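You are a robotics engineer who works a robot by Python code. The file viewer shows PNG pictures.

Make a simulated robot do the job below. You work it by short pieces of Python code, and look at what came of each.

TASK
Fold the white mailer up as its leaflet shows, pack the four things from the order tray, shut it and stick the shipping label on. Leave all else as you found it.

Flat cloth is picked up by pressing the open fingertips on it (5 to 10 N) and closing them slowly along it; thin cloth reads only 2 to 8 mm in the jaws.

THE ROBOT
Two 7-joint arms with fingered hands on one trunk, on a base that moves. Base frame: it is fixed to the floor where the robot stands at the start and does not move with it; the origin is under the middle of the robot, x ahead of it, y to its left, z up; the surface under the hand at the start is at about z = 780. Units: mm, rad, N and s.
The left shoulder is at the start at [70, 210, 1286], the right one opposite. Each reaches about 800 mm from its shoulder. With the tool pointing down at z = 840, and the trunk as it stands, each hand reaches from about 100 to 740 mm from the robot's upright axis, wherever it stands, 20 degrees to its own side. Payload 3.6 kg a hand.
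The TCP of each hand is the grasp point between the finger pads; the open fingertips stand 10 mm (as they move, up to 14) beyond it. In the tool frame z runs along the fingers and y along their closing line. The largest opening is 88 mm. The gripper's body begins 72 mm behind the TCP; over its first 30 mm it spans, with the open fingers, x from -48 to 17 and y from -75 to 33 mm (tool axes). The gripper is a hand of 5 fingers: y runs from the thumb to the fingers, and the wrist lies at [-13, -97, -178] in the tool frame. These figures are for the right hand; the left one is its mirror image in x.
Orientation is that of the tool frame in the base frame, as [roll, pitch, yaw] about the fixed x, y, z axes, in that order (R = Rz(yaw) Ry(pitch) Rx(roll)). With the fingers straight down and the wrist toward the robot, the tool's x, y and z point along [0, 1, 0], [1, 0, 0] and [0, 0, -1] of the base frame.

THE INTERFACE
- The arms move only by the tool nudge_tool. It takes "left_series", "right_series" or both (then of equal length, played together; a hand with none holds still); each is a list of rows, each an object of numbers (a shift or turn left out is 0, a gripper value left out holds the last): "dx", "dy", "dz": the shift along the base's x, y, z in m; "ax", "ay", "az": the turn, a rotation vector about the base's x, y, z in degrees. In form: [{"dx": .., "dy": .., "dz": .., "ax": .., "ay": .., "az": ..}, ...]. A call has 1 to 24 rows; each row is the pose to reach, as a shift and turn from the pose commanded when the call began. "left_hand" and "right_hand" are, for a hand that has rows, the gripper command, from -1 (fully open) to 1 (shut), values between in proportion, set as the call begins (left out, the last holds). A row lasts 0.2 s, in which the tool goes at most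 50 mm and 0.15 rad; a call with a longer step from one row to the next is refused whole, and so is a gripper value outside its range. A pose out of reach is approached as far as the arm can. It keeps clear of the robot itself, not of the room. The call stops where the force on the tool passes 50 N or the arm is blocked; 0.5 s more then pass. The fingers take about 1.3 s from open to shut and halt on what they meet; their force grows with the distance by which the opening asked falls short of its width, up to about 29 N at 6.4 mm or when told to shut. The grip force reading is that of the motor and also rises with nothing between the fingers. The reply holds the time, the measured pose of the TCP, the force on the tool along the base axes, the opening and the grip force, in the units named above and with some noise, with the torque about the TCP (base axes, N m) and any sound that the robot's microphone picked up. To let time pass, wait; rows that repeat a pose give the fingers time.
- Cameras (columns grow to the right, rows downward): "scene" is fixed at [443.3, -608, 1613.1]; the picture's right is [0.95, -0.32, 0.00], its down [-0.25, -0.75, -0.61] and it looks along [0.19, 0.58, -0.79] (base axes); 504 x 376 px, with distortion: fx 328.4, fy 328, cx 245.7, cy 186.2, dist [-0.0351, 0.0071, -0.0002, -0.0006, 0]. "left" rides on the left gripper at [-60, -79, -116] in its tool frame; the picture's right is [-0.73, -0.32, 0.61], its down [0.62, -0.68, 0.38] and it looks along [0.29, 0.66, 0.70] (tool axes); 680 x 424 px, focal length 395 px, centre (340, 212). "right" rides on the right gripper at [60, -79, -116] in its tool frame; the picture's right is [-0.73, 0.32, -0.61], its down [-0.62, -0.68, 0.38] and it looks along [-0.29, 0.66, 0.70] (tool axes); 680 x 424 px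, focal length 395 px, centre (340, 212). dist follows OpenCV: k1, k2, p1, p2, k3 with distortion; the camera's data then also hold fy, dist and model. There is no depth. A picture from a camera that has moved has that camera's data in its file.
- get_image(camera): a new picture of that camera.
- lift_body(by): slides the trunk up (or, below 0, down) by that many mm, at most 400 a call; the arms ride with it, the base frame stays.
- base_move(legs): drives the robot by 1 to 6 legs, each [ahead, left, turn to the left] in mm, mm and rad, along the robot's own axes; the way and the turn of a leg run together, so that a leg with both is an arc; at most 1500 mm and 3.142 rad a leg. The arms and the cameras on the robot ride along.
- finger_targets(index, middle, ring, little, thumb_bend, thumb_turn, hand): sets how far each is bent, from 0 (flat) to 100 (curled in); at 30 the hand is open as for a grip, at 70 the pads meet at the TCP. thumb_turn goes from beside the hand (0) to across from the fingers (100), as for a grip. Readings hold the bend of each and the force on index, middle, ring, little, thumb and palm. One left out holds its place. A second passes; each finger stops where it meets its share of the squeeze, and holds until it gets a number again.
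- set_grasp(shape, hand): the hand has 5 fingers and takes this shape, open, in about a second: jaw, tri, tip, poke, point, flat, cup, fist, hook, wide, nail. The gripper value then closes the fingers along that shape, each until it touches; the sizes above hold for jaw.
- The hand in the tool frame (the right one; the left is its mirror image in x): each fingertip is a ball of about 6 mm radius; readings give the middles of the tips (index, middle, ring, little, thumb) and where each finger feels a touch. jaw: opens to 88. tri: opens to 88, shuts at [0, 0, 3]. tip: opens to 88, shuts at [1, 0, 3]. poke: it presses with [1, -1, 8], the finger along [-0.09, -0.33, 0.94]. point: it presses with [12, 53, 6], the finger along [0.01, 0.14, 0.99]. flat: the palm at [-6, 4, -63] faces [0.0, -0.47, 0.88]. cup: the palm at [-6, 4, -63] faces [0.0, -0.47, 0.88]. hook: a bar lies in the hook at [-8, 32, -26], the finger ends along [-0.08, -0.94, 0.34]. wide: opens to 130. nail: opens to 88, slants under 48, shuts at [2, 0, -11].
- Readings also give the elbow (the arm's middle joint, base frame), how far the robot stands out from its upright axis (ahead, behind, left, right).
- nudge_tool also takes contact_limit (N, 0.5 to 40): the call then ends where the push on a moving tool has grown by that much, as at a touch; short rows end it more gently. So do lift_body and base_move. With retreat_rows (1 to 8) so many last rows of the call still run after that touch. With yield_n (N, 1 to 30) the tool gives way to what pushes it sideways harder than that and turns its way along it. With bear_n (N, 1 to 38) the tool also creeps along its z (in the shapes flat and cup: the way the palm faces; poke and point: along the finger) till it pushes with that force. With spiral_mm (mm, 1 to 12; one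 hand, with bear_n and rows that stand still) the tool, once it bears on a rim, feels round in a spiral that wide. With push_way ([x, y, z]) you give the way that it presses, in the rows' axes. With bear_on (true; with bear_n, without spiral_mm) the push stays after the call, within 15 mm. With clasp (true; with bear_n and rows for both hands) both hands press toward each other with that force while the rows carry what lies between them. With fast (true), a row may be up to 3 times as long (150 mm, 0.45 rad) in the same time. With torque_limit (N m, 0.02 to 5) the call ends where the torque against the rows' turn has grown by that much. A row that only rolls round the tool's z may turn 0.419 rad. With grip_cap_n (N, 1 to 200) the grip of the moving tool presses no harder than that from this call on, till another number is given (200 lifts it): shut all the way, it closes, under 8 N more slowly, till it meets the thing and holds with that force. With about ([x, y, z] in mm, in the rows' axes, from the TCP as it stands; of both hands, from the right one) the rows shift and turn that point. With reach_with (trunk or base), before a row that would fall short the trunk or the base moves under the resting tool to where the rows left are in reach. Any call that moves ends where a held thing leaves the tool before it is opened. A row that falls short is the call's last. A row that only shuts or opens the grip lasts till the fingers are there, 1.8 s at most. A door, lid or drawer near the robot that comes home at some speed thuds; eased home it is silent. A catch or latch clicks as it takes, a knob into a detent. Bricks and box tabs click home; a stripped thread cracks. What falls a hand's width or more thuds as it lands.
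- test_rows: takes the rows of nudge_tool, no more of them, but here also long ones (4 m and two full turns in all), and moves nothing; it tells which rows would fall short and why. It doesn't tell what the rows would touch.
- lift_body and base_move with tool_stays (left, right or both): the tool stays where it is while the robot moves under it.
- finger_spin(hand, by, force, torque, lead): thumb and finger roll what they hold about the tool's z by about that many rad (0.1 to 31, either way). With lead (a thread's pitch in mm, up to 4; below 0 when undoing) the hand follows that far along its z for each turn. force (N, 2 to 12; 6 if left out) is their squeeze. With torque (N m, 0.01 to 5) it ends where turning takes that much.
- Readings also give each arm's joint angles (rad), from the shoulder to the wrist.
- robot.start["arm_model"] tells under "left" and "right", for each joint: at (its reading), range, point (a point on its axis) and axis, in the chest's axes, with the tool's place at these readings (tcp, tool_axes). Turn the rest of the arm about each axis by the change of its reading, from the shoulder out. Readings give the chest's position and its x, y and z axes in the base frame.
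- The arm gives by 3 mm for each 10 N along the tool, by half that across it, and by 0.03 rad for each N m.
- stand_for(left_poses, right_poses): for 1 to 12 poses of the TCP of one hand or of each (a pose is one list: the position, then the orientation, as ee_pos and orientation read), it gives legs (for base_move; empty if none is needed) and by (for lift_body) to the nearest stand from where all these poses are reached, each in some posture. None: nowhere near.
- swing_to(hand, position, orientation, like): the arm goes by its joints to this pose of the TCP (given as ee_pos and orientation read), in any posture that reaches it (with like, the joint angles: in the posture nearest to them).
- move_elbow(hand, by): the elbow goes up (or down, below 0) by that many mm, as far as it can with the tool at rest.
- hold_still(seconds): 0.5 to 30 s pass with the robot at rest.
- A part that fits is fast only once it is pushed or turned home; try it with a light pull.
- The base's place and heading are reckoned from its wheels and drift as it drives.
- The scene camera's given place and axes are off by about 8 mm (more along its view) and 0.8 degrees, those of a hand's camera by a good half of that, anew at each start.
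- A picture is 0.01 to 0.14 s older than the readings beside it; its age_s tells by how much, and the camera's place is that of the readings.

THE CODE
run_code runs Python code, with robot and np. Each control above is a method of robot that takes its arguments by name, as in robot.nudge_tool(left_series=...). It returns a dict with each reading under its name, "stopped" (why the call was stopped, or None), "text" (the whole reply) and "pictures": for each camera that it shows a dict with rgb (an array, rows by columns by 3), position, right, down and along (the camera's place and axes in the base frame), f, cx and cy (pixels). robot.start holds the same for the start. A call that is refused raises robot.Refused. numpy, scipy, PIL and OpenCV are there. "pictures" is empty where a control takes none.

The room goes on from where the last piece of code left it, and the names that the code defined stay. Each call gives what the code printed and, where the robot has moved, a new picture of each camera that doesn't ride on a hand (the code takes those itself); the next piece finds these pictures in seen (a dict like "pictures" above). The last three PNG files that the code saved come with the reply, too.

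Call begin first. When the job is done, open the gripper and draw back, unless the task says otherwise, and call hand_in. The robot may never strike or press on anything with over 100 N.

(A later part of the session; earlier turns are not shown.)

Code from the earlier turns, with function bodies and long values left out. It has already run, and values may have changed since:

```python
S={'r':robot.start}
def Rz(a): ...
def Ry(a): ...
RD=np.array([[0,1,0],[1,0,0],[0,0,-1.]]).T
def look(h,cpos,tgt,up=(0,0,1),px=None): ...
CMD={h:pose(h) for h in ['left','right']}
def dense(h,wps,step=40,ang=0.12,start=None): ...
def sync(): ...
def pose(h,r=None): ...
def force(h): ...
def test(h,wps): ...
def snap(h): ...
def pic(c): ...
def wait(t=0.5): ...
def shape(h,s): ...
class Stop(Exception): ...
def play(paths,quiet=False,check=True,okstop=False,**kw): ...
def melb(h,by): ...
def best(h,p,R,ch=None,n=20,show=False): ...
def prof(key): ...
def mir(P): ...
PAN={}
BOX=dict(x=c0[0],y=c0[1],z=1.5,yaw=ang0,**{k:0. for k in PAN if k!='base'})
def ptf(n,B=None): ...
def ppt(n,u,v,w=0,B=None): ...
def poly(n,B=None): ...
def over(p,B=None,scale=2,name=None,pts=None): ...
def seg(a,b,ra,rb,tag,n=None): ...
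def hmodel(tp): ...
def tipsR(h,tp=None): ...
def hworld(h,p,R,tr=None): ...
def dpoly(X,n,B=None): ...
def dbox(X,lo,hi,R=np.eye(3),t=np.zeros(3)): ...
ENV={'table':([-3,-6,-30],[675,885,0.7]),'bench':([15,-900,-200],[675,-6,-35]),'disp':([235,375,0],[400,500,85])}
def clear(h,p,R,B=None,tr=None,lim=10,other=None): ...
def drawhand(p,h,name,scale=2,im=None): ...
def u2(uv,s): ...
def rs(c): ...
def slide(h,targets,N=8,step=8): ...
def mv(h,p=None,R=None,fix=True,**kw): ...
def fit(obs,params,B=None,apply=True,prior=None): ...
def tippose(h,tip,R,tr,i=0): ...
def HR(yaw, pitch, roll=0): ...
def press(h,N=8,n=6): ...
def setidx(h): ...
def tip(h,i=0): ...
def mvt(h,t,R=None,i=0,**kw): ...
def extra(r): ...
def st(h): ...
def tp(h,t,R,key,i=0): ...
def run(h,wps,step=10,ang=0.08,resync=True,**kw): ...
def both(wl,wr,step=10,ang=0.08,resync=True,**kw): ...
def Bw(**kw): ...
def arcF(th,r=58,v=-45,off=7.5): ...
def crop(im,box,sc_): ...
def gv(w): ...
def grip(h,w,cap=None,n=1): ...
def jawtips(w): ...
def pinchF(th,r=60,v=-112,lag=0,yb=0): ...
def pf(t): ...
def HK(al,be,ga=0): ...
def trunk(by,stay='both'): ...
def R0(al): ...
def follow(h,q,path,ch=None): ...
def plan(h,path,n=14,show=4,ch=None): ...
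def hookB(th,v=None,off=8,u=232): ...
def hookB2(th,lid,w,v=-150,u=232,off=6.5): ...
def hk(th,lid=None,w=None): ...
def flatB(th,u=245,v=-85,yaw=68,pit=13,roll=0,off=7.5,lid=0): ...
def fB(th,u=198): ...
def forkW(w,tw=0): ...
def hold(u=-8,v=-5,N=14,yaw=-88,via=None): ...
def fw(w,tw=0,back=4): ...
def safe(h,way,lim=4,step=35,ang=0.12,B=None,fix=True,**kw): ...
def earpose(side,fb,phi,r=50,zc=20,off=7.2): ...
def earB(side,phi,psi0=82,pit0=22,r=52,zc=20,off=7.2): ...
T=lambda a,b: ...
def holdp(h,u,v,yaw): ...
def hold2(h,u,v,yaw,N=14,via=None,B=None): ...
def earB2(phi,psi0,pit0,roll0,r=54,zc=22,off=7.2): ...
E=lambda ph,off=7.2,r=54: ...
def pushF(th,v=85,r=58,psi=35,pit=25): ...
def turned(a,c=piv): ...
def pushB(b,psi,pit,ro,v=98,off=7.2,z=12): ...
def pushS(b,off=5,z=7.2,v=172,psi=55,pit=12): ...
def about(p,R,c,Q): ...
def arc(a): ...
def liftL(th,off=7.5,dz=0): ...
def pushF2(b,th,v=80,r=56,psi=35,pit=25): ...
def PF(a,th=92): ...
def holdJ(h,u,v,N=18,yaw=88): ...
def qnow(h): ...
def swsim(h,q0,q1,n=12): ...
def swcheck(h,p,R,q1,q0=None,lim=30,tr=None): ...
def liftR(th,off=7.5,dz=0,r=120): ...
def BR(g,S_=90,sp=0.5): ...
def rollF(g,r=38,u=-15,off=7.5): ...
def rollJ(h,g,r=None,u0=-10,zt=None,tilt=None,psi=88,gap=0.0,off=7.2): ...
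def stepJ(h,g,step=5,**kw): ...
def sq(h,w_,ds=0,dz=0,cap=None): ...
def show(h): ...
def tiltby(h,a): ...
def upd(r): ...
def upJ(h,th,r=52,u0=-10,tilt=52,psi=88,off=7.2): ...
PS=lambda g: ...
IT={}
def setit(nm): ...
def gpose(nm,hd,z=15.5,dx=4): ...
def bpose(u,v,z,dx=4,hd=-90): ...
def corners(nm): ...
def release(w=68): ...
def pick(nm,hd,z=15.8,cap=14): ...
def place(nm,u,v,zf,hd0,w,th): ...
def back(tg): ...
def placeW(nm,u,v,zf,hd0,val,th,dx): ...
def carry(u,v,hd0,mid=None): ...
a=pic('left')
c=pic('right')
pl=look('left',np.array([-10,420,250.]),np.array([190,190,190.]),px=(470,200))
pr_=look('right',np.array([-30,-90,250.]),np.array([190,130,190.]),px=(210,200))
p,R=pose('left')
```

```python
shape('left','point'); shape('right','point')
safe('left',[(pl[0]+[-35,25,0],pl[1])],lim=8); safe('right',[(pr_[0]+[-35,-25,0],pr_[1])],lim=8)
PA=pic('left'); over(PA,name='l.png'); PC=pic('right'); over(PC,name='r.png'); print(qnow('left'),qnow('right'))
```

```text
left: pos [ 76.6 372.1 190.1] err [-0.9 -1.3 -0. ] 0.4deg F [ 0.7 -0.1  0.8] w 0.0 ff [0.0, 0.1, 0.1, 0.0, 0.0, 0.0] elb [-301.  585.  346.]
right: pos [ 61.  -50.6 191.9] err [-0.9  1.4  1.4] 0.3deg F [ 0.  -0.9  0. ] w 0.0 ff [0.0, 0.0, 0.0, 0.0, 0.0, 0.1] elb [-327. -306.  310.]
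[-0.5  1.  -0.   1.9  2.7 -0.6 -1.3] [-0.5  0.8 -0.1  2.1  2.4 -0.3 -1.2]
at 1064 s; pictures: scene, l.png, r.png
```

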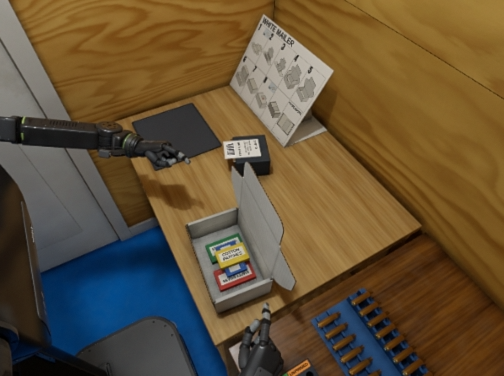

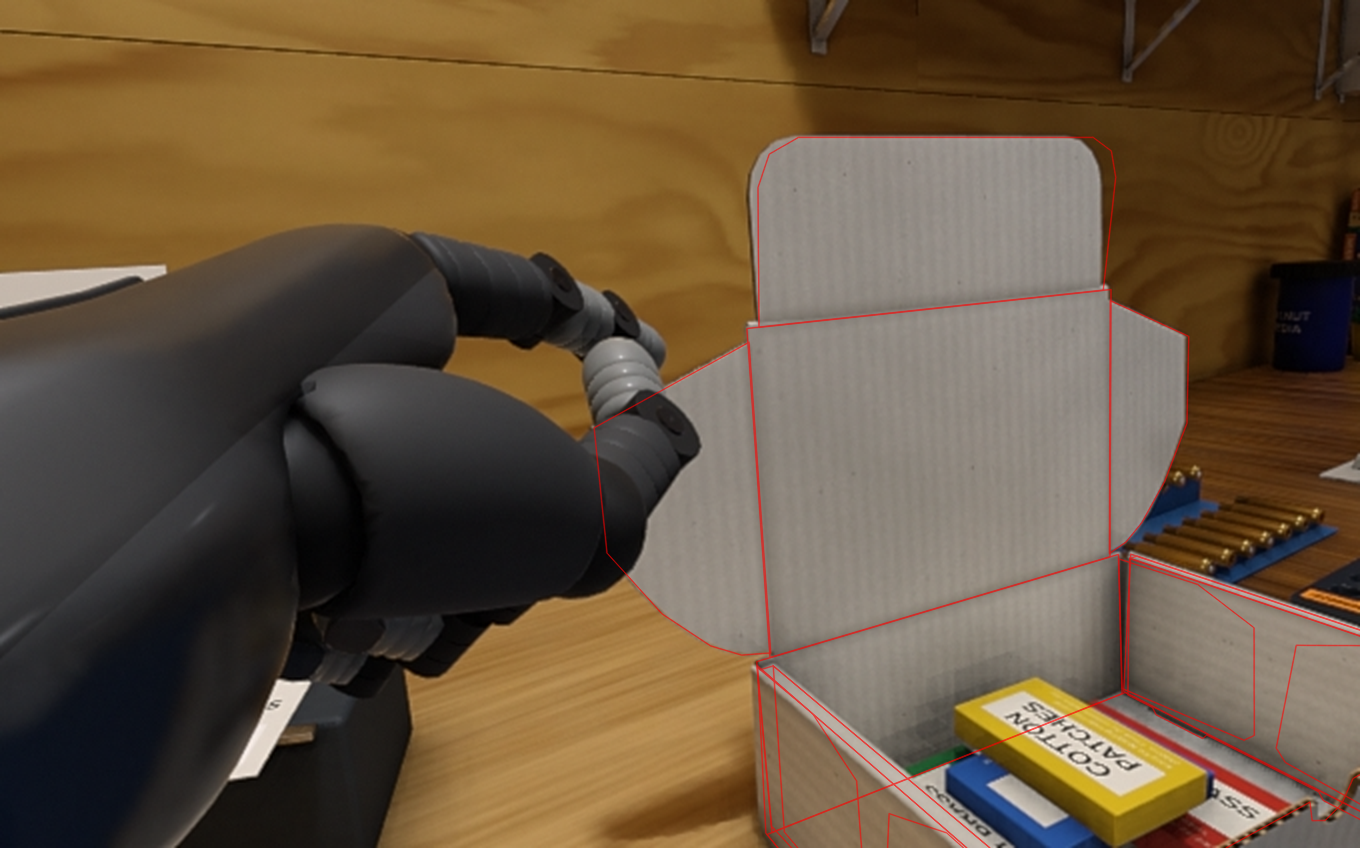

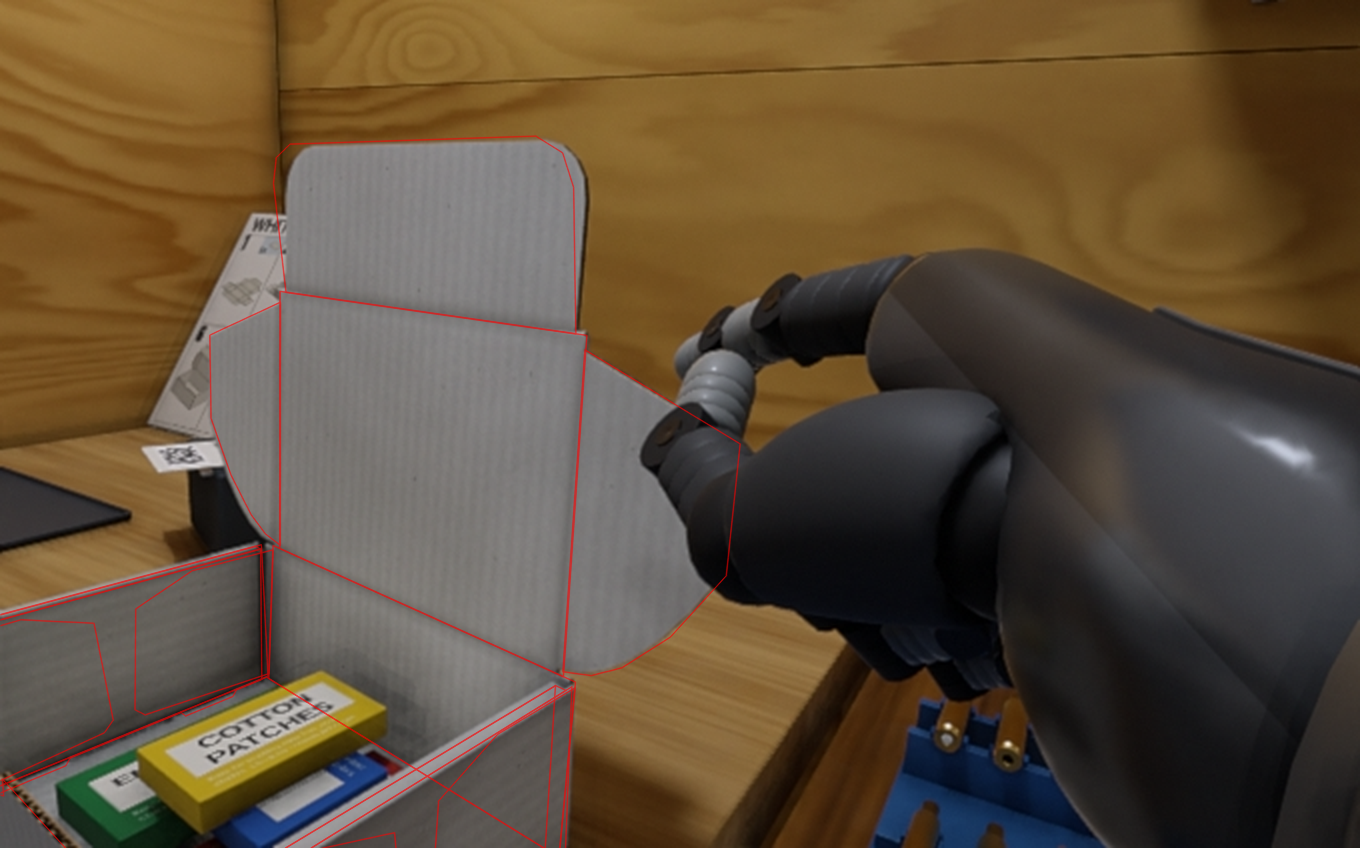

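```python
BOX['tuck']=0
def tuckP(th,lid=None,r=55,v=-20,off=7.2,dz=0,psi=25):
    b=Bw(tuck=th,lid=BOX['lid'] if lid is None else lid); t=ppt('tuck',289.5+r,v,-off,b)+[0,0,dz]
    pit=np.interp(th,[0,30,110],[-14,-5,28])
    return tp('right',t,Rz(BOX['yaw']+psi)@Ry(-pit)@RD,'point'),b
def backP(off=7.2,u=270,v=72,psi=42,pit=66):
    return tp('left',ppt('lid',u,v,off),Rz(BOX['yaw']-psi)@Ry(-pit)@RD,'point')
bk=backP(); oth=hworld('left',*bk)
for th in (0,60,80,90,100): print(th,clear('left',*bk,B=Bw(tuck=th),lim=15))
w,b=tuckP(0,off=13); print(clear('right',*w,lim=15))
for th in (0,15,30,45,60,75,90,100): 
    w,b=tuckP(th); print(th,w[0].round(),clear('right',*w,B=b,lim=10,other=oth))
pathR=[tuckP(0,off=13,dz=40)[0],tuckP(0,off=13)[0]]+[tuckP(t)[0] for t in (0,30,60,100)]
sync(); test('right',[(np.array([100,40,310.]),Rz(35)@Ry(-15)@RD)]+pathR); test('left',[backP(40),bk])
o=plan('right',pathR); o=plan('left',[backP(40),bk])
```

```text
0 {'lid': ('indexT', 0.6), 'tuck': ('indexT', 14.3), 'wL': ('little1', 8.9)}
60 {'lid': ('indexT', 0.6), 'tuck': ('indexT', 14.3), 'wL': ('little1', 8.9)}
80 {'lid': ('indexT', 0.6), 'tuck': ('index1', 10.3), 'wL': ('little1', 8.9)}
90 {'lid': ('indexT', 0.6), 'tuck': ('index1', 4.8), 'wL': ('little1', 8.9)}
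100 {'lid': ('indexT', 0.6), 'tuck': ('index1', -1.0), 'wL': ('little1', 8.9)}
{'tuck': ('indexT', 5.4)}
0 [162. 105. 287.] {'tuck': ('indexT', -0.4)}
15 [146. 107. 284.] {'tuck': ('indexT', -0.2)}
30 [132. 108. 277.] {'tuck': ('indexT', 0.0)}
45 [119. 110. 264.] {'tuck': ('indexT', 0.2)}
60 [109. 111. 249.] {'tuck': ('indexT', 0.5)}
75 [102. 112. 231.] {'tuck': ('indexT', 0.7)}
90 [ 99. 113. 212.] {'tuck': ('indexT', 0.9)}
100 [ 99. 114. 199.] {'tuck': ('indexT', 1.0)}
right hand would fall short: row 7 (row 7: joint 3, 6 at its end (1 is at the shoulder); short by 4.0 mm and 0.017 rad; another posture of the arm reaches the last pose; with reach_with the robot looks for a place from which the rows are in reach)
every row is in reach
0.03 [1.6, 0.5, -1.6, 1.9, 1.3, -1.3, 1.1] [0.9, 0.6, -1.7, 2.3, -0.2, -1.4, 1.5] [  35. -202.  531.]
0.03 [1.9, 0.4, -1.9, 1.9, 1.4, -1.1, 1.2] [0.9, 0.6, -1.7, 2.3, -0.2, -1.4, 1.5] [  30. -193.  587.]
0.03 [1.6, 0.5, -1.6, 1.9, 1.2, -1.4, 1.1] [0.9, 0.6, -1.7, 2.3, -0.2, -1.4, 1.5] [  35. -203.  520.]
0.03 [1.6, 0.5, -1.6, 1.9, 1.2, -1.4, 1.1] [0.9, 0.6, -1.7, 2.3, -0.2, -1.4, 1.5] [  35. -203.  520.]
0.68 [0.0, 0.6, -0.5, 1.5, -0.1, 0.7, 0.6] [0.1, 0.6, -0.6, 1.4, -0.1, 0.7, 0.7] [-210.  508.  260.]
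0.67 [-0.0, 0.6, -0.5, 1.5, -0.2, 0.7, 0.7] [0.1, 0.6, -0.5, 1.4, -0.2, 0.7, 0.8] [-218.  496.  251.]
0.66 [0.2, 0.8, -0.8, 1.5, 0.3, 0.7, 0.4] [0.3, 0.7, -0.9, 1.4, 0.3, 0.8, 0.4] [-182.  534.  286.]
0.61 [-0.1, 0.4, -0.3, 1.5, -0.5, 0.8, 1.0] [0.0, 0.4, -0.3, 1.4, -0.6, 0.8, 1.0] [-234.  462.  232.]
at 1064 s; pictures: scene
```

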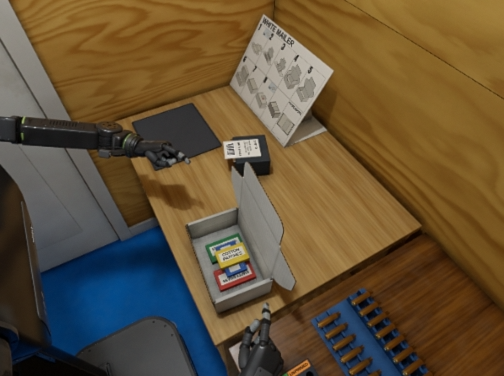

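```python
def tuckP(th,lid=None,r=55,v=-45,off=7.2,dz=0,psi=68,pit=22):
    b=Bw(tuck=th,lid=BOX['lid'] if lid is None else lid); t=ppt('tuck',289.5+r,v,-off,b)+[0,0,dz]
    ro=np.interp(th,[0,30,110],[14,8,-12])
    return tp('right',t,Rz(BOX['yaw'])@Ry(ro)@Rz(psi)@Ry(-pit)@RD,'point'),b
w,b=tuckP(0,off=13); print(clear('right',*w,lim=15))
for th in (0,15,30,45,60,75,90,100): 
    w,b=tuckP(th); print(th,w[0].round(),clear('right',*w,B=b,lim=12,other=oth))
pathR=[tuckP(0,off=13,dz=40)[0],tuckP(0,off=13)[0]]+[tuckP(t)[0] for t in (0,30,60,100)]
w0=(np.array([110,10,300.]),Rz(55)@Ry(-25)@RD)
sync(); test('right',[w0]+pathR); o=plan('right',pathR); print([c for c in (clear('right',*q,lim=10) for q in dense('right',[w0]+pathR[:1],12)) if c])
```

```text
{'tuck': ('thumbT', -7.2)}
0 [186.  59. 257.] {'tuck': ('thumbT', -1.4)}
15 [172.  61. 257.] {'tuck': ('thumbT', -4.7)}
30 [159.  62. 254.] {'tuck': ('thumbT', -5.1)}
45 [148.  64. 246.] {'tuck': ('thumb2', -2.8)}
60 [138.  65. 236.] {'tuck': ('indexT', 0.2)}
75 [132.  66. 223.] {'tuck': ('indexT', 0.4)}
90 [129.  66. 209.] {'tuck': ('indexT', 0.7)}
100 [129.  66. 199.] {'tuck': ('indexT', 0.8)}
every row is in reach
0.43 [1.2, 0.9, -1.4, 1.8, 1.8, -0.7, -0.2] [0.7, 0.9, -1.2, 2.1, 0.7, -0.4, 0.1] [ -41. -302.  447.]
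0.43 [1.2, 0.9, -1.3, 1.8, 1.7, -0.7, -0.2] [0.7, 0.9, -1.2, 2.1, 0.7, -0.4, 0.1] [ -42. -301.  440.]
0.43 [1.2, 0.9, -1.3, 1.8, 1.7, -0.7, -0.2] [0.7, 0.9, -1.2, 2.1, 0.7, -0.4, 0.0] [ -44. -300.  431.]
0.43 [1.1, 0.8, -1.2, 1.8, 1.6, -0.8, -0.2] [0.6, 0.9, -1.1, 2.1, 0.8, -0.4, -0.0] [ -47. -296.  414.]
[]
at 1064 s; pictures: scene
```

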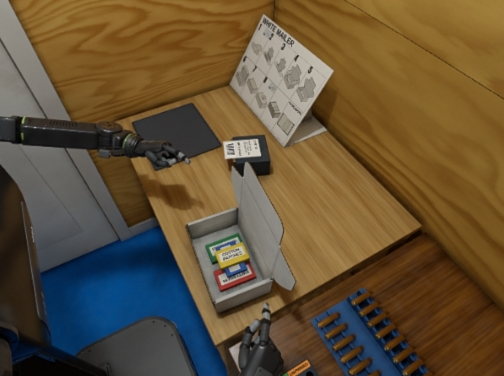

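```python
def clear2(h,p,R,B,skip=('indexT',),lim=30):
    X,r_,tg=hworld(h,p,R); k=np.array([t not in skip for t in tg]); X=X[k]; r_=r_[k]; tg=np.array(tg)[k]; best_=(lim,'','')
    for n in list(PAN)+list(ENV):
        d=(dpoly(X,n,B) if n in PAN else dbox(X,*ENV[n]))-r_; i=d.argmin()
        if d[i]<best_[0]: best_=(round(float(d[i]),1),n,str(tg[i]))
    return best_
res=[]
for psi in (45,55,65,80):
  for pit in (0,10,22):
    for v in (-45,-72):
        cs=[clear2('right',*tuckP(th,v=v,psi=psi,pit=pit,off=o,r=54)[0],Bw(tuck=th),skip=('indexT','index2')) for th,o in ((0,13),(0,7.2),(20,7.2),(45,7.2),(75,7.2),(100,7.2))]
        c2=min(clear2('right',*tuckP(th,v=v,psi=psi,pit=pit,r=54)[0],Bw(tuck=th))[0] for th in (0,20,50))
        res.append((min(cs),c2,psi,pit,v))
res.sort(key=lambda x:-x[0][0])
for x in res[:12]: print(x)
```

```text
((6.8, 'tuck', 'thumbT'), 1.8, 80, 0, -72)
((6.3, 'tuck', 'thumbT'), 1.3, 65, 0, -72)
((5.6, 'tuck', 'thumbT'), 0.9, 55, 0, -72)
((5.1, 'tuck', 'thumbT'), 0.7, 45, 0, -72)
((4.4, 'tuck', 'thumbT'), 1.4, 80, 10, -72)
((4.0, 'tuck', 'thumbT'), -0.8, 45, 10, -72)
((3.8, 'tuck', 'thumbT'), -3.5, 45, 22, -72)
((3.7, 'tuck', 'thumbT'), 0.8, 80, 22, -72)
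((3.4, 'tuck', 'thumbT'), 0.4, 65, 10, -72)
((3.2, 'tuck', 'thumbT'), -0.2, 55, 10, -72)
((2.6, 'tuck', 'thumbT'), 0.7, 45, 0, -45)
((1.4, 'tuck', 'thumbT'), 0.9, 55, 0, -45)
at 1064 s; pictures: none, as the robot has not moved
```

```python
TP=lambda th,**k: tuckP(th,**{**dict(v=-70,psi=65,pit=0,r=54),**k})
pathR=[TP(0,off=13,dz=40)[0],TP(0,off=13)[0]]+[TP(t)[0] for t in (0,30,60,100)]
sync(); ok=test('right',[w0]+pathR)
if ok:
    safe('left',[backP(45),backP(9)],lim=1.5,step=25); print(qnow('left'))
    safe('right',[(np.array([90,-20,260.]),Rz(55)@Ry(-30)@RD),w0]+pathR[:2],lim=2.5,step=25); print(qnow('right'))
    a=pic('left'); over(a,name='l.png'); c=pic('right'); over(c,name='r.png')
```

```text
every row is in reach
left: pos [192.6 251.9 152.9] err [-0.4  1.6  0.6] 0.3deg F [-0.1  0.8 -0.1] w 0.0 ff [0.0, 0.0, 0.0, 0.0, 0.0, 0.0] elb [-212.  424.  222.]
[ 0.   0.3 -0.1  1.4  2.3 -0.9 -2. ]
right: pos [189.4  30.9 276.3] err [0.7 0.2 0.1] 0.3deg F [-0.2  0.1 -0.2] w 0.0 ff [0.2, 0.0, 0.0, 0.0, 0.1, 0.0] elb [ -16. -269.  422.]
[ 1.2  0.7 -1.2  1.7  1.5 -1.2 -0.1]
at 1074 s; pictures: scene, l.png, r.png
```

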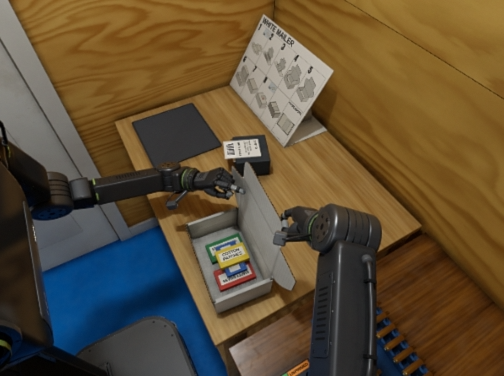

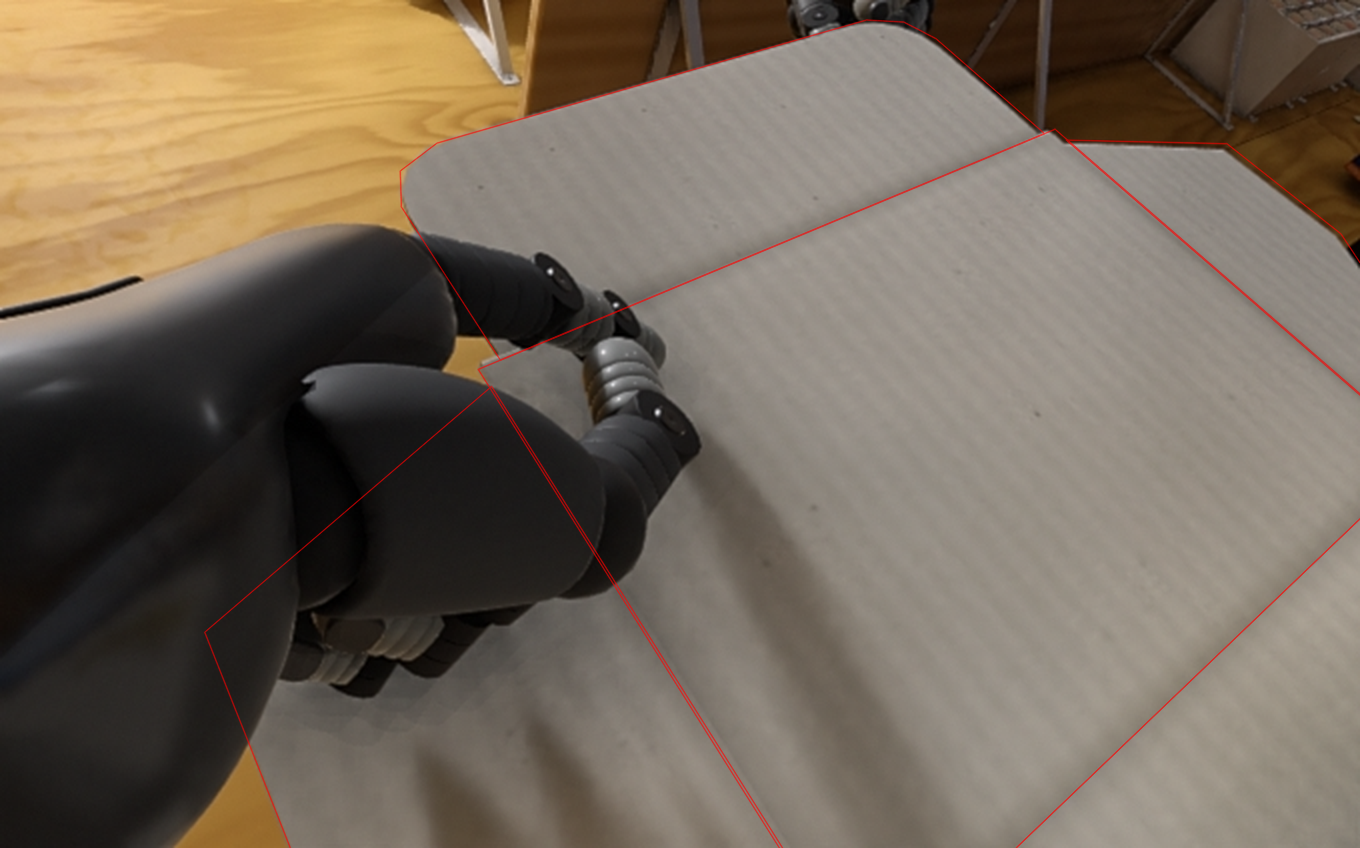

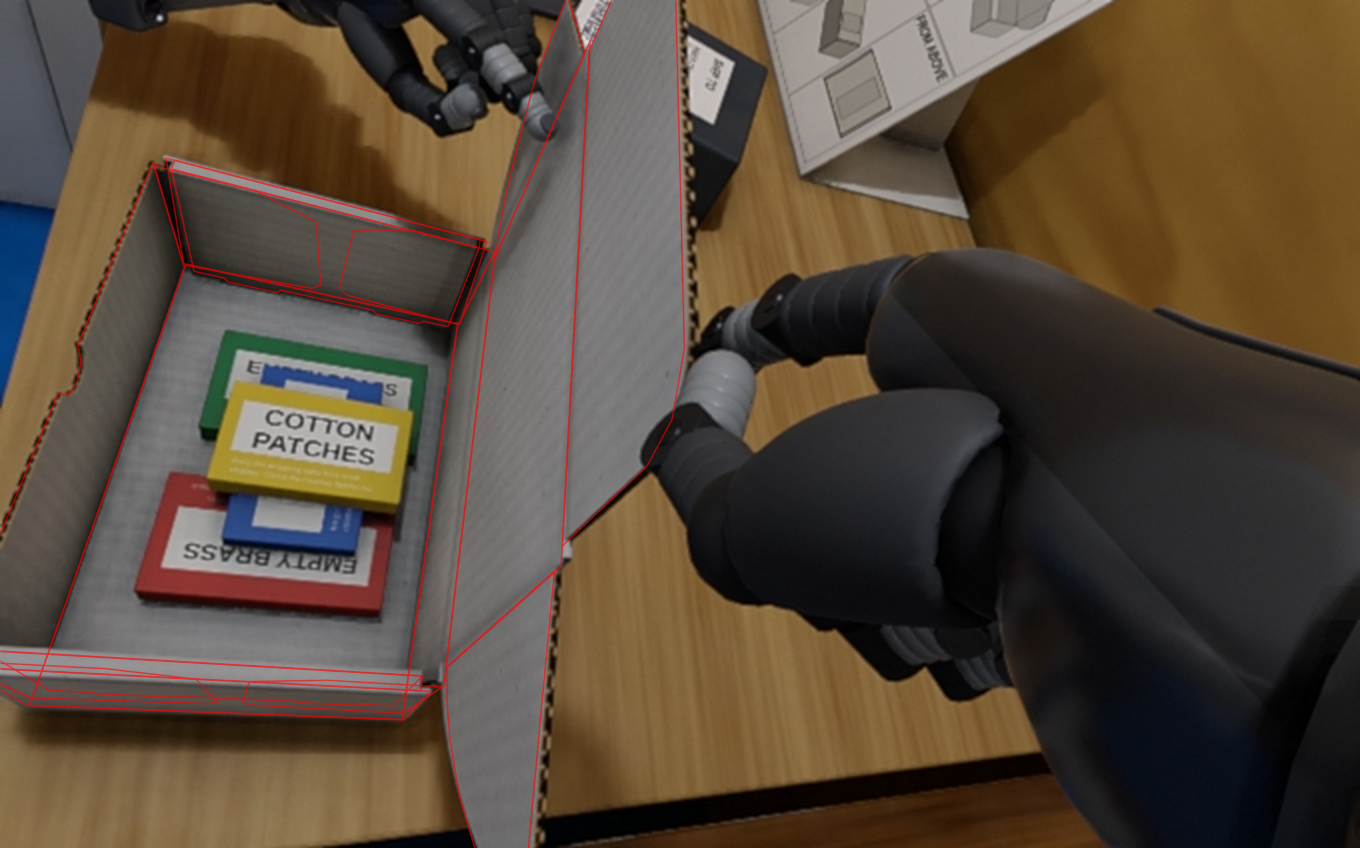

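```python
oth=hworld('left',*pose('left'))
for psi,pit in ((45,0),(55,0),(55,-6),(65,-6),(45,-8),(75,-4)):
    f=lambda th,**k: tuckP(th,v=66,psi=psi,pit=pit,r=56,**k)
    cs=[clear2('right',*f(th,off=o)[0],Bw(tuck=th),skip=('indexT','index2')) for th,o in ((0,13),(0,7.2),(20,7.2),(45,7.2),(75,7.2),(100,7.2))]
    m,Q=follow('right',qnow('right'),[f(0,off=13,dz=35)[0]]+[f(t)[0] for t in (0,30,60,100)])
    print(psi,pit,min(cs),round(m,2),[clear('right',*f(t)[0],lim=0,other=oth).get('other') for t in (75,90,100)])
```

```text
45 0 (4.5, 'tuck', 'thumbT') 0.09 [None, None, None]
55 0 (3.4, 'tuck', 'thumbT') 0.16 [None, None, None]
55 -6 (5.9, 'tuck', 'thumbT') 0.07 [None, None, None]
65 -6 (5.1, 'tuck', 'thumbT') 0.09 [None, None, None]
45 -8 (7.0, 'tuck', 'thumbT') 0.03 [None, None, None]
75 -4 (3.8, 'tuck', 'thumbT') 0.1 [None, None, None]
at 1074 s; pictures: none, as the robot has not moved
```

```python
TP=lambda th,**k: tuckP(th,**{**dict(v=68,psi=55,pit=-2,r=55),**k})
p,R=pose('right')
safe('right',[(p+[0,0,32],R),TP(0,off=13,dz=32)[0],TP(0,off=13)[0]],lim=2,step=25)
mv('left',*backP(7.5))
def logT(th):
    r=S['r']; print(th,'R',r['right_finger forces'][:5],force('right'),'L',r['left_finger forces'][:5],force('left'))
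CMD['right']=pose('right')
for th in (0,10,20,32,45):
    play({'right':dense('right',[TP(th)[0]],5)}); wait(0.5); logT(th)
a=pic('left'); over(a,B=Bw(tuck=45),name='l.png'); c=pic('right'); over(c,B=Bw(tuck=45),name='r.png')
```

```text
right: pos [197.1 171.7 280.3] err [0. 0. 0.] 0.0deg F [ 0.1  0.7 -0.3] w 0.0 ff [0.1, 0.0, 0.0, 0.0, 0.1, 0.0] elb [  42. -164.  444.]
left: pos [195.4 249.9 153.9] err [ 0.9 -0.2  1.7] 0.5deg F [ 1.1  0.5 -0.1] w 0.0 ff [0.1, 0.0, 0.0, 0.0, 0.0, 0.0] elb [-209.  422.  219.]
0 R [0.3, 0.1, 0.0, 0.0, 0.0] [ 0.3  0.4 -0.6] L [0.5, 0.1, 0.0, 0.0, 0.0] [ 0.5 -0.2  0.5]
10 R [1.9, 0.2, 0.1, 0.1, 0.1] [ 1.7 -1.  -0.6] L [3.0, 0.1, 0.1, 0.0, 0.1] [-1.7  0.7 -0.6]
20 R [2.8, 0.0, 0.0, 0.1, 0.1] [ 3.4 -1.  -0.6] L [3.6, 0.1, 0.0, 0.0, 0.1] [-3.1  0.3 -0.8]
32 R [3.6, 0.0, 0.0, 0.0, 0.1] [4.1 0.6 0.2] L [4.6, 0.0, 0.0, 0.1, 0.0] [-5.8 -0.9 -0.8]
45 R [4.6, 0.1, 0.1, 0.1, 0.0] [3.6 0.2 2.6] L [5.8, 0.0, 0.0, 0.1, 0.1] [-5.8  1.2  0.2]
at 1088 s; pictures: scene, l.png, r.png
```

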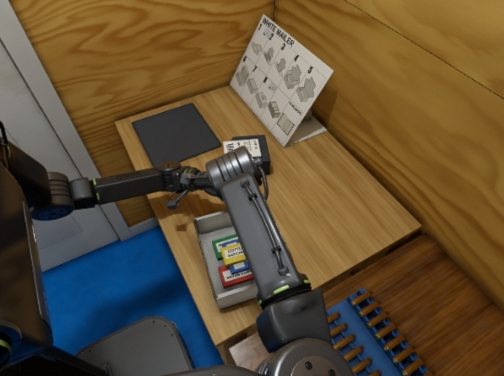

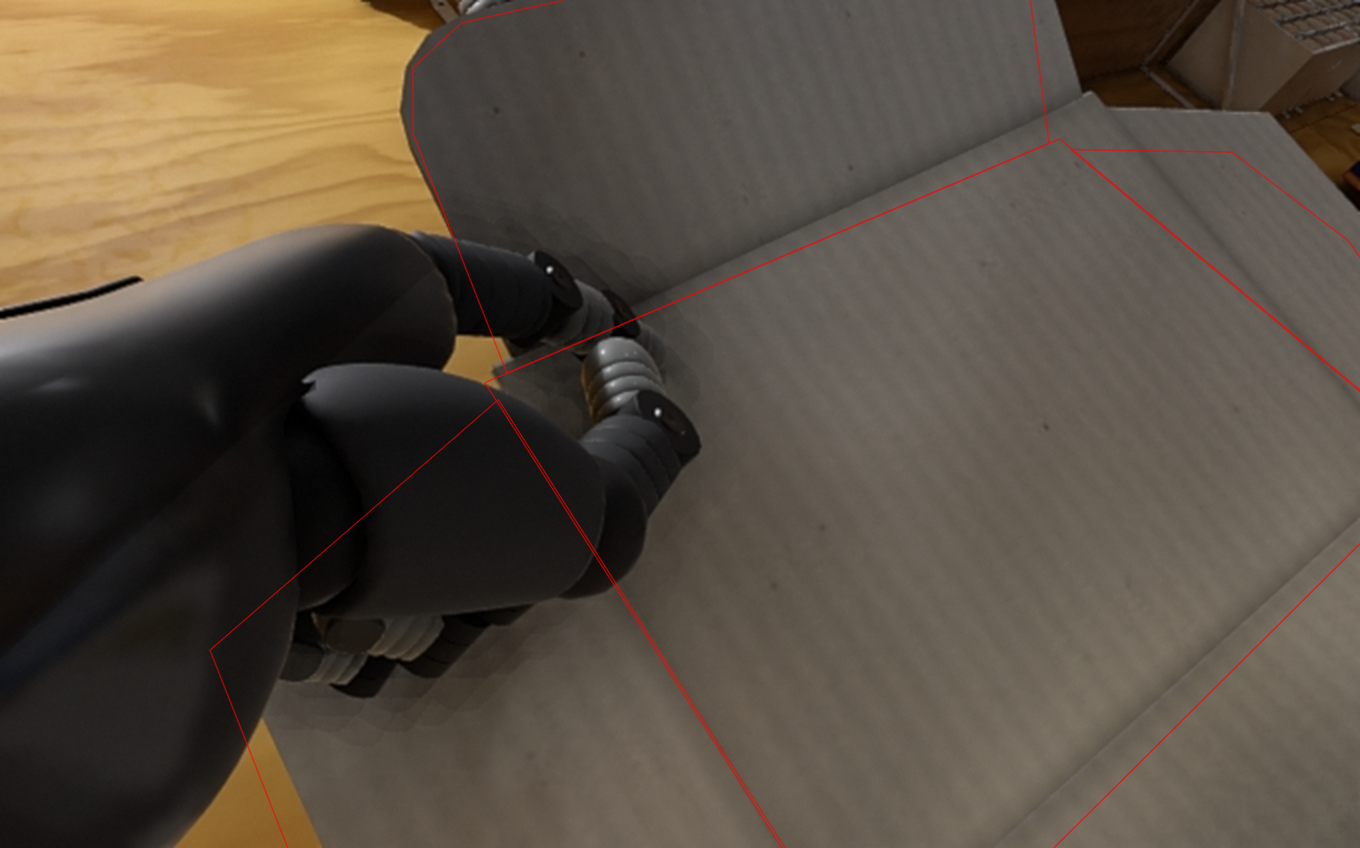

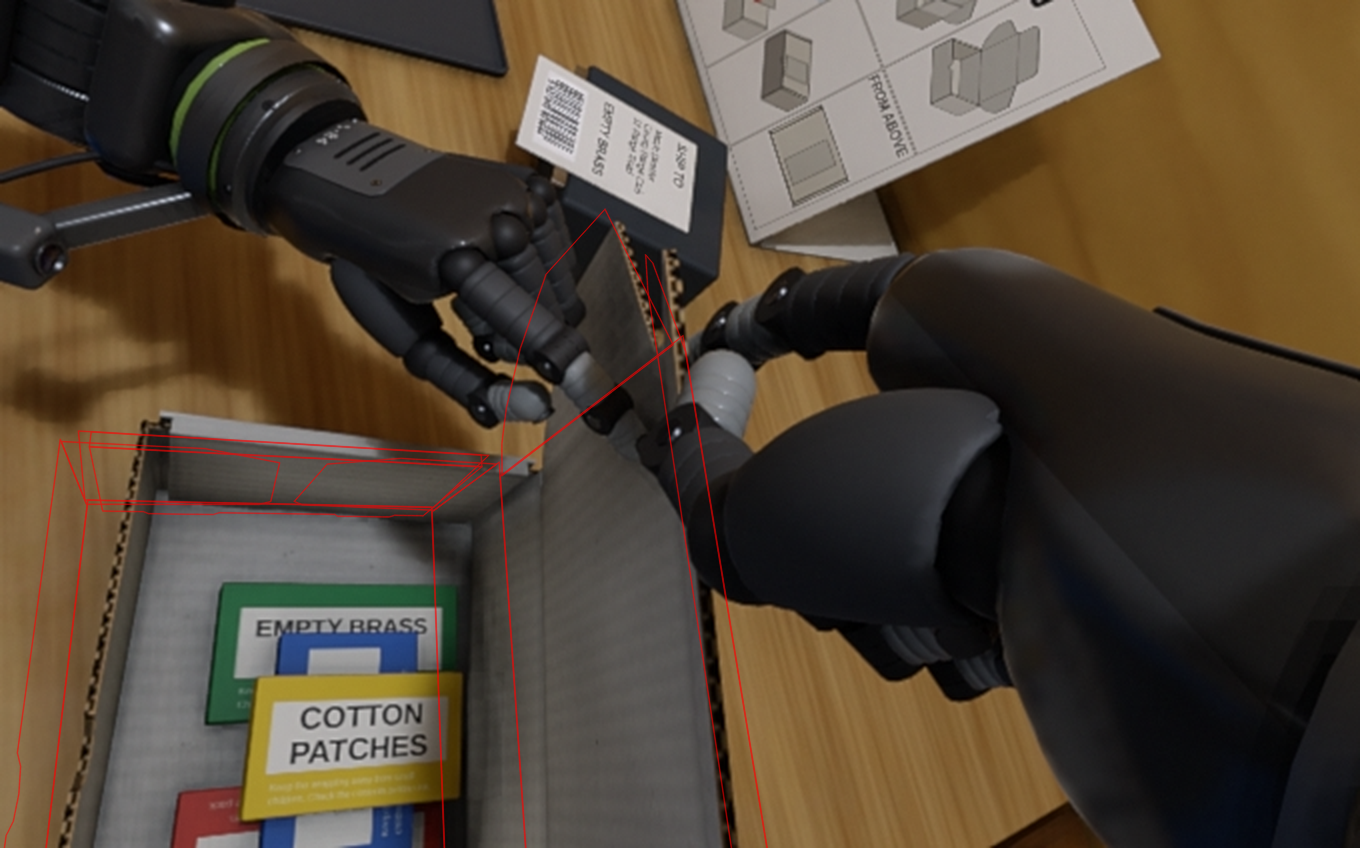

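```python
PA,PC=a,c; BOX['tuck']=38
fit([(PC,2,[('SL',-72.5,192,(160,411)),('F',-149,110,(143,424)),('B',150,110,(541,466)),('base',71,106,(471,524)),('wL',259.5,171,(618,222)),('base',-70,106,(160,505))]),(PA,2,[('lid',289.5,-103.5,(1093,92)),('wR',259.5,-171,(1272,113)),('lid',289.5,103.5,(492,368)),('tuck',361,80,(465,18))])],['x','y','yaw','lid','tuck','B'])
over(PA,name='l.png'); over(PC,name='r.png')
for h in ('left','right'):
    for n in ('lid','tuck'):
        R_,t_=ptf(n); print(h,n,(R_.T@(tip(h)-t_)).round(1))
```

```text
{'x': 131.9, 'y': 163.6, 'yaw': -10.8, 'lid': 9.2, 'tuck': 29.7, 'B': 87.5} res [3.8 0.7 2.3 1.2 1.5 2.5 2.  1.  2.7 8. ]
left lid [273.9  73.9   7.8]
left tuck [279.8  73.9  14.5]
right lid [341.6  66.9  21. ]
right tuck [345.2  66.9  -7.5]
at 1088 s; pictures: l.png, r.png
```

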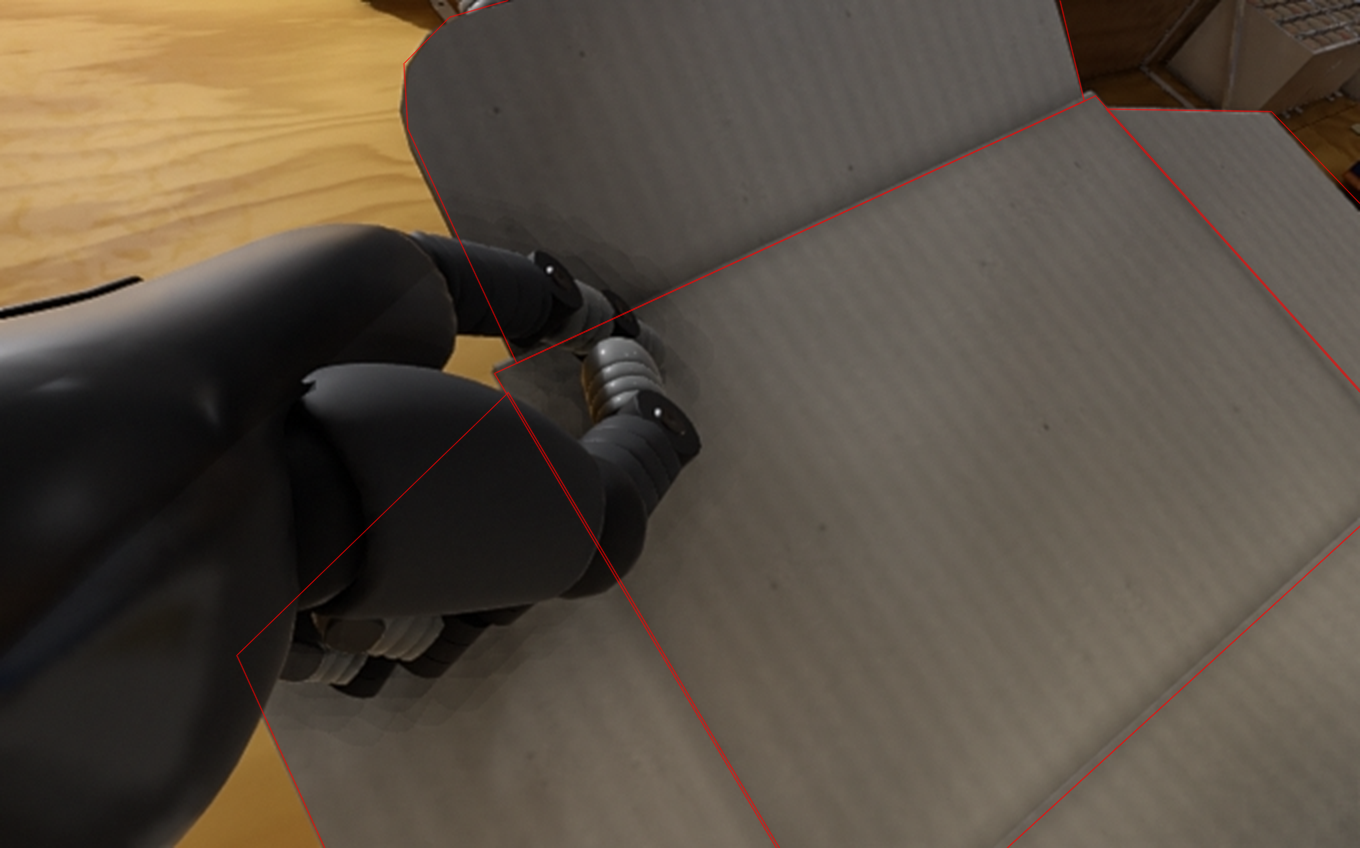

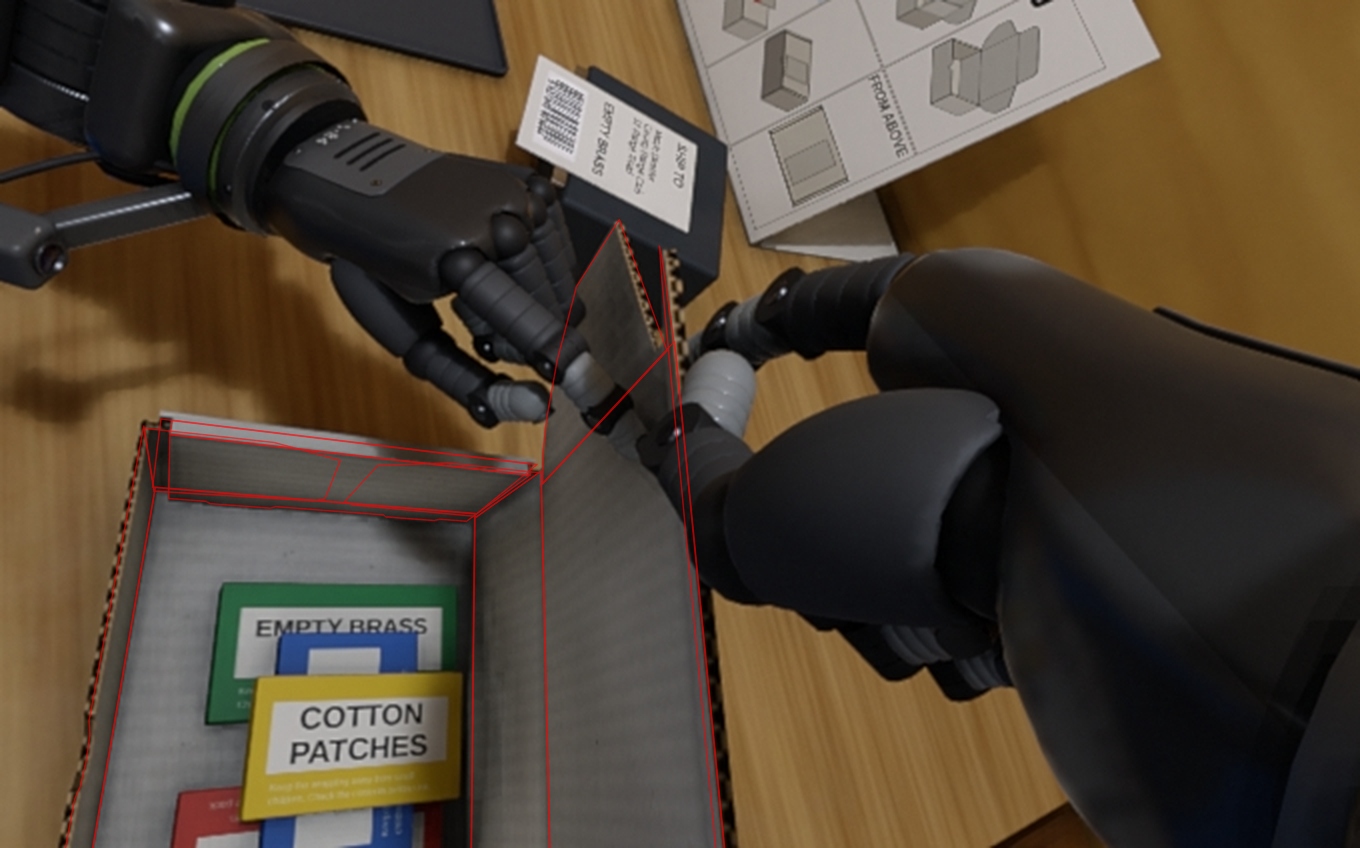

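```python
import inspect
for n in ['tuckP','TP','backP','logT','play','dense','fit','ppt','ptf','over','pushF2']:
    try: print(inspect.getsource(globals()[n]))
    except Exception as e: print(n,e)
print(BOX)
st()
```

```text
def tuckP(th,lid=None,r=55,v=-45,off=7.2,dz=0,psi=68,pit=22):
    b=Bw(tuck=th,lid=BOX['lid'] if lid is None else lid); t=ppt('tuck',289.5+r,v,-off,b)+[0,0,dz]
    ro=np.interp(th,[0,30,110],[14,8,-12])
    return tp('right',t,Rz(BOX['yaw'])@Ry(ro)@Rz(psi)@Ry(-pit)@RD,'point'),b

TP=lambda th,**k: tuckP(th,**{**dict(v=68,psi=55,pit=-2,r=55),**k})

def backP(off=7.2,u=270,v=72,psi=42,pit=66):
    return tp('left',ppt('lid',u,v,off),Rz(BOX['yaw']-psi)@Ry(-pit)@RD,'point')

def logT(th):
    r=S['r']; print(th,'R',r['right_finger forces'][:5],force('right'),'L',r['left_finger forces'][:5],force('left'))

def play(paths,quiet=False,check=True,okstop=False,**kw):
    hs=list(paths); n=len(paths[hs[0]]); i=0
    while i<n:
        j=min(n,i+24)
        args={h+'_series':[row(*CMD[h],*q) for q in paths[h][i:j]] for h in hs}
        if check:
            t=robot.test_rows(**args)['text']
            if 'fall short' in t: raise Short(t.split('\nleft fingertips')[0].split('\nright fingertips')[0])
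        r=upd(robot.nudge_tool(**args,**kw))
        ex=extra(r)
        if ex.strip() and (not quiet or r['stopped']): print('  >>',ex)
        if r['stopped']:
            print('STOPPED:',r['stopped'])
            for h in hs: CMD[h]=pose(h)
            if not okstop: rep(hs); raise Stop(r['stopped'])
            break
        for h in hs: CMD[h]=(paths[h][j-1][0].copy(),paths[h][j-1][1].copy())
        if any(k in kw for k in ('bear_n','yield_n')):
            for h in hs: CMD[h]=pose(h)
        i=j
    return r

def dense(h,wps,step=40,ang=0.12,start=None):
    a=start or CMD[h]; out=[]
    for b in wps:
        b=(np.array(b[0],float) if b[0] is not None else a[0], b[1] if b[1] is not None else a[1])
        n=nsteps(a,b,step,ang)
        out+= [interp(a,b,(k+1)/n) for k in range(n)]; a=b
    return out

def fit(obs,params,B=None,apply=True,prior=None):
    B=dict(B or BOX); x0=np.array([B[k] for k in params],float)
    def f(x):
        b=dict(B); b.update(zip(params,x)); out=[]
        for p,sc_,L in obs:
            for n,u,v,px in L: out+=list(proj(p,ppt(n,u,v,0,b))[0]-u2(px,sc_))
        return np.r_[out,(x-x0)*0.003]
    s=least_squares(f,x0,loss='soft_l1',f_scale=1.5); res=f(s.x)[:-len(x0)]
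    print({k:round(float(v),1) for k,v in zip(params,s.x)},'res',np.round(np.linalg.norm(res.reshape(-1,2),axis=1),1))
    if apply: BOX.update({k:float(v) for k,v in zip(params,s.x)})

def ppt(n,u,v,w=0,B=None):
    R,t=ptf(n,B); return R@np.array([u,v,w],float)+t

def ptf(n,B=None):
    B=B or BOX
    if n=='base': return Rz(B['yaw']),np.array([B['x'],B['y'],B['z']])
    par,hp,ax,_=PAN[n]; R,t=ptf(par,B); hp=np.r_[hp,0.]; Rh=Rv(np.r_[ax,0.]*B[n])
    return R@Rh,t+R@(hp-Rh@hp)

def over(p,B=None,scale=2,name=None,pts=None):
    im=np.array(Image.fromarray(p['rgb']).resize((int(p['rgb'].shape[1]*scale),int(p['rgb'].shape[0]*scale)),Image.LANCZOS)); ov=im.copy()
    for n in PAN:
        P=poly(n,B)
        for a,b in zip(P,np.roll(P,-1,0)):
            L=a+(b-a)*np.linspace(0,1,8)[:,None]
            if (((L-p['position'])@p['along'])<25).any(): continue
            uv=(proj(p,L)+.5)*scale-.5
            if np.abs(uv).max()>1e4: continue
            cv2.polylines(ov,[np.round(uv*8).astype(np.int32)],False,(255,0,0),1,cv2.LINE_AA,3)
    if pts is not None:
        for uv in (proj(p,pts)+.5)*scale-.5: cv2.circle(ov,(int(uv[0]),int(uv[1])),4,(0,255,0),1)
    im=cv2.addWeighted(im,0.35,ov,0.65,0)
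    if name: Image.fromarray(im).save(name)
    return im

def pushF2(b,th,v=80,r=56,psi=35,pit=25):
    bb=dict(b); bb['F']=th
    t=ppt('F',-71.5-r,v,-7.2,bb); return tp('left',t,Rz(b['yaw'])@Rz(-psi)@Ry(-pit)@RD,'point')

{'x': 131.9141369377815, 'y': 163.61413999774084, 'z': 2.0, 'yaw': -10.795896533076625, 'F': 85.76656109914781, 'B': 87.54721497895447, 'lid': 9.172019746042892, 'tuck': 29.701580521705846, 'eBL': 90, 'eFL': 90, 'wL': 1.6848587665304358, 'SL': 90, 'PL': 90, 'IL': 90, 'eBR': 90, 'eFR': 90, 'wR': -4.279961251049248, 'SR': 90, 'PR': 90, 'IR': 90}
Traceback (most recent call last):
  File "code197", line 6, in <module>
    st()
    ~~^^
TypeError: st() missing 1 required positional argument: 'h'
at 1088 s; pictures: none, as the robot has not moved
```

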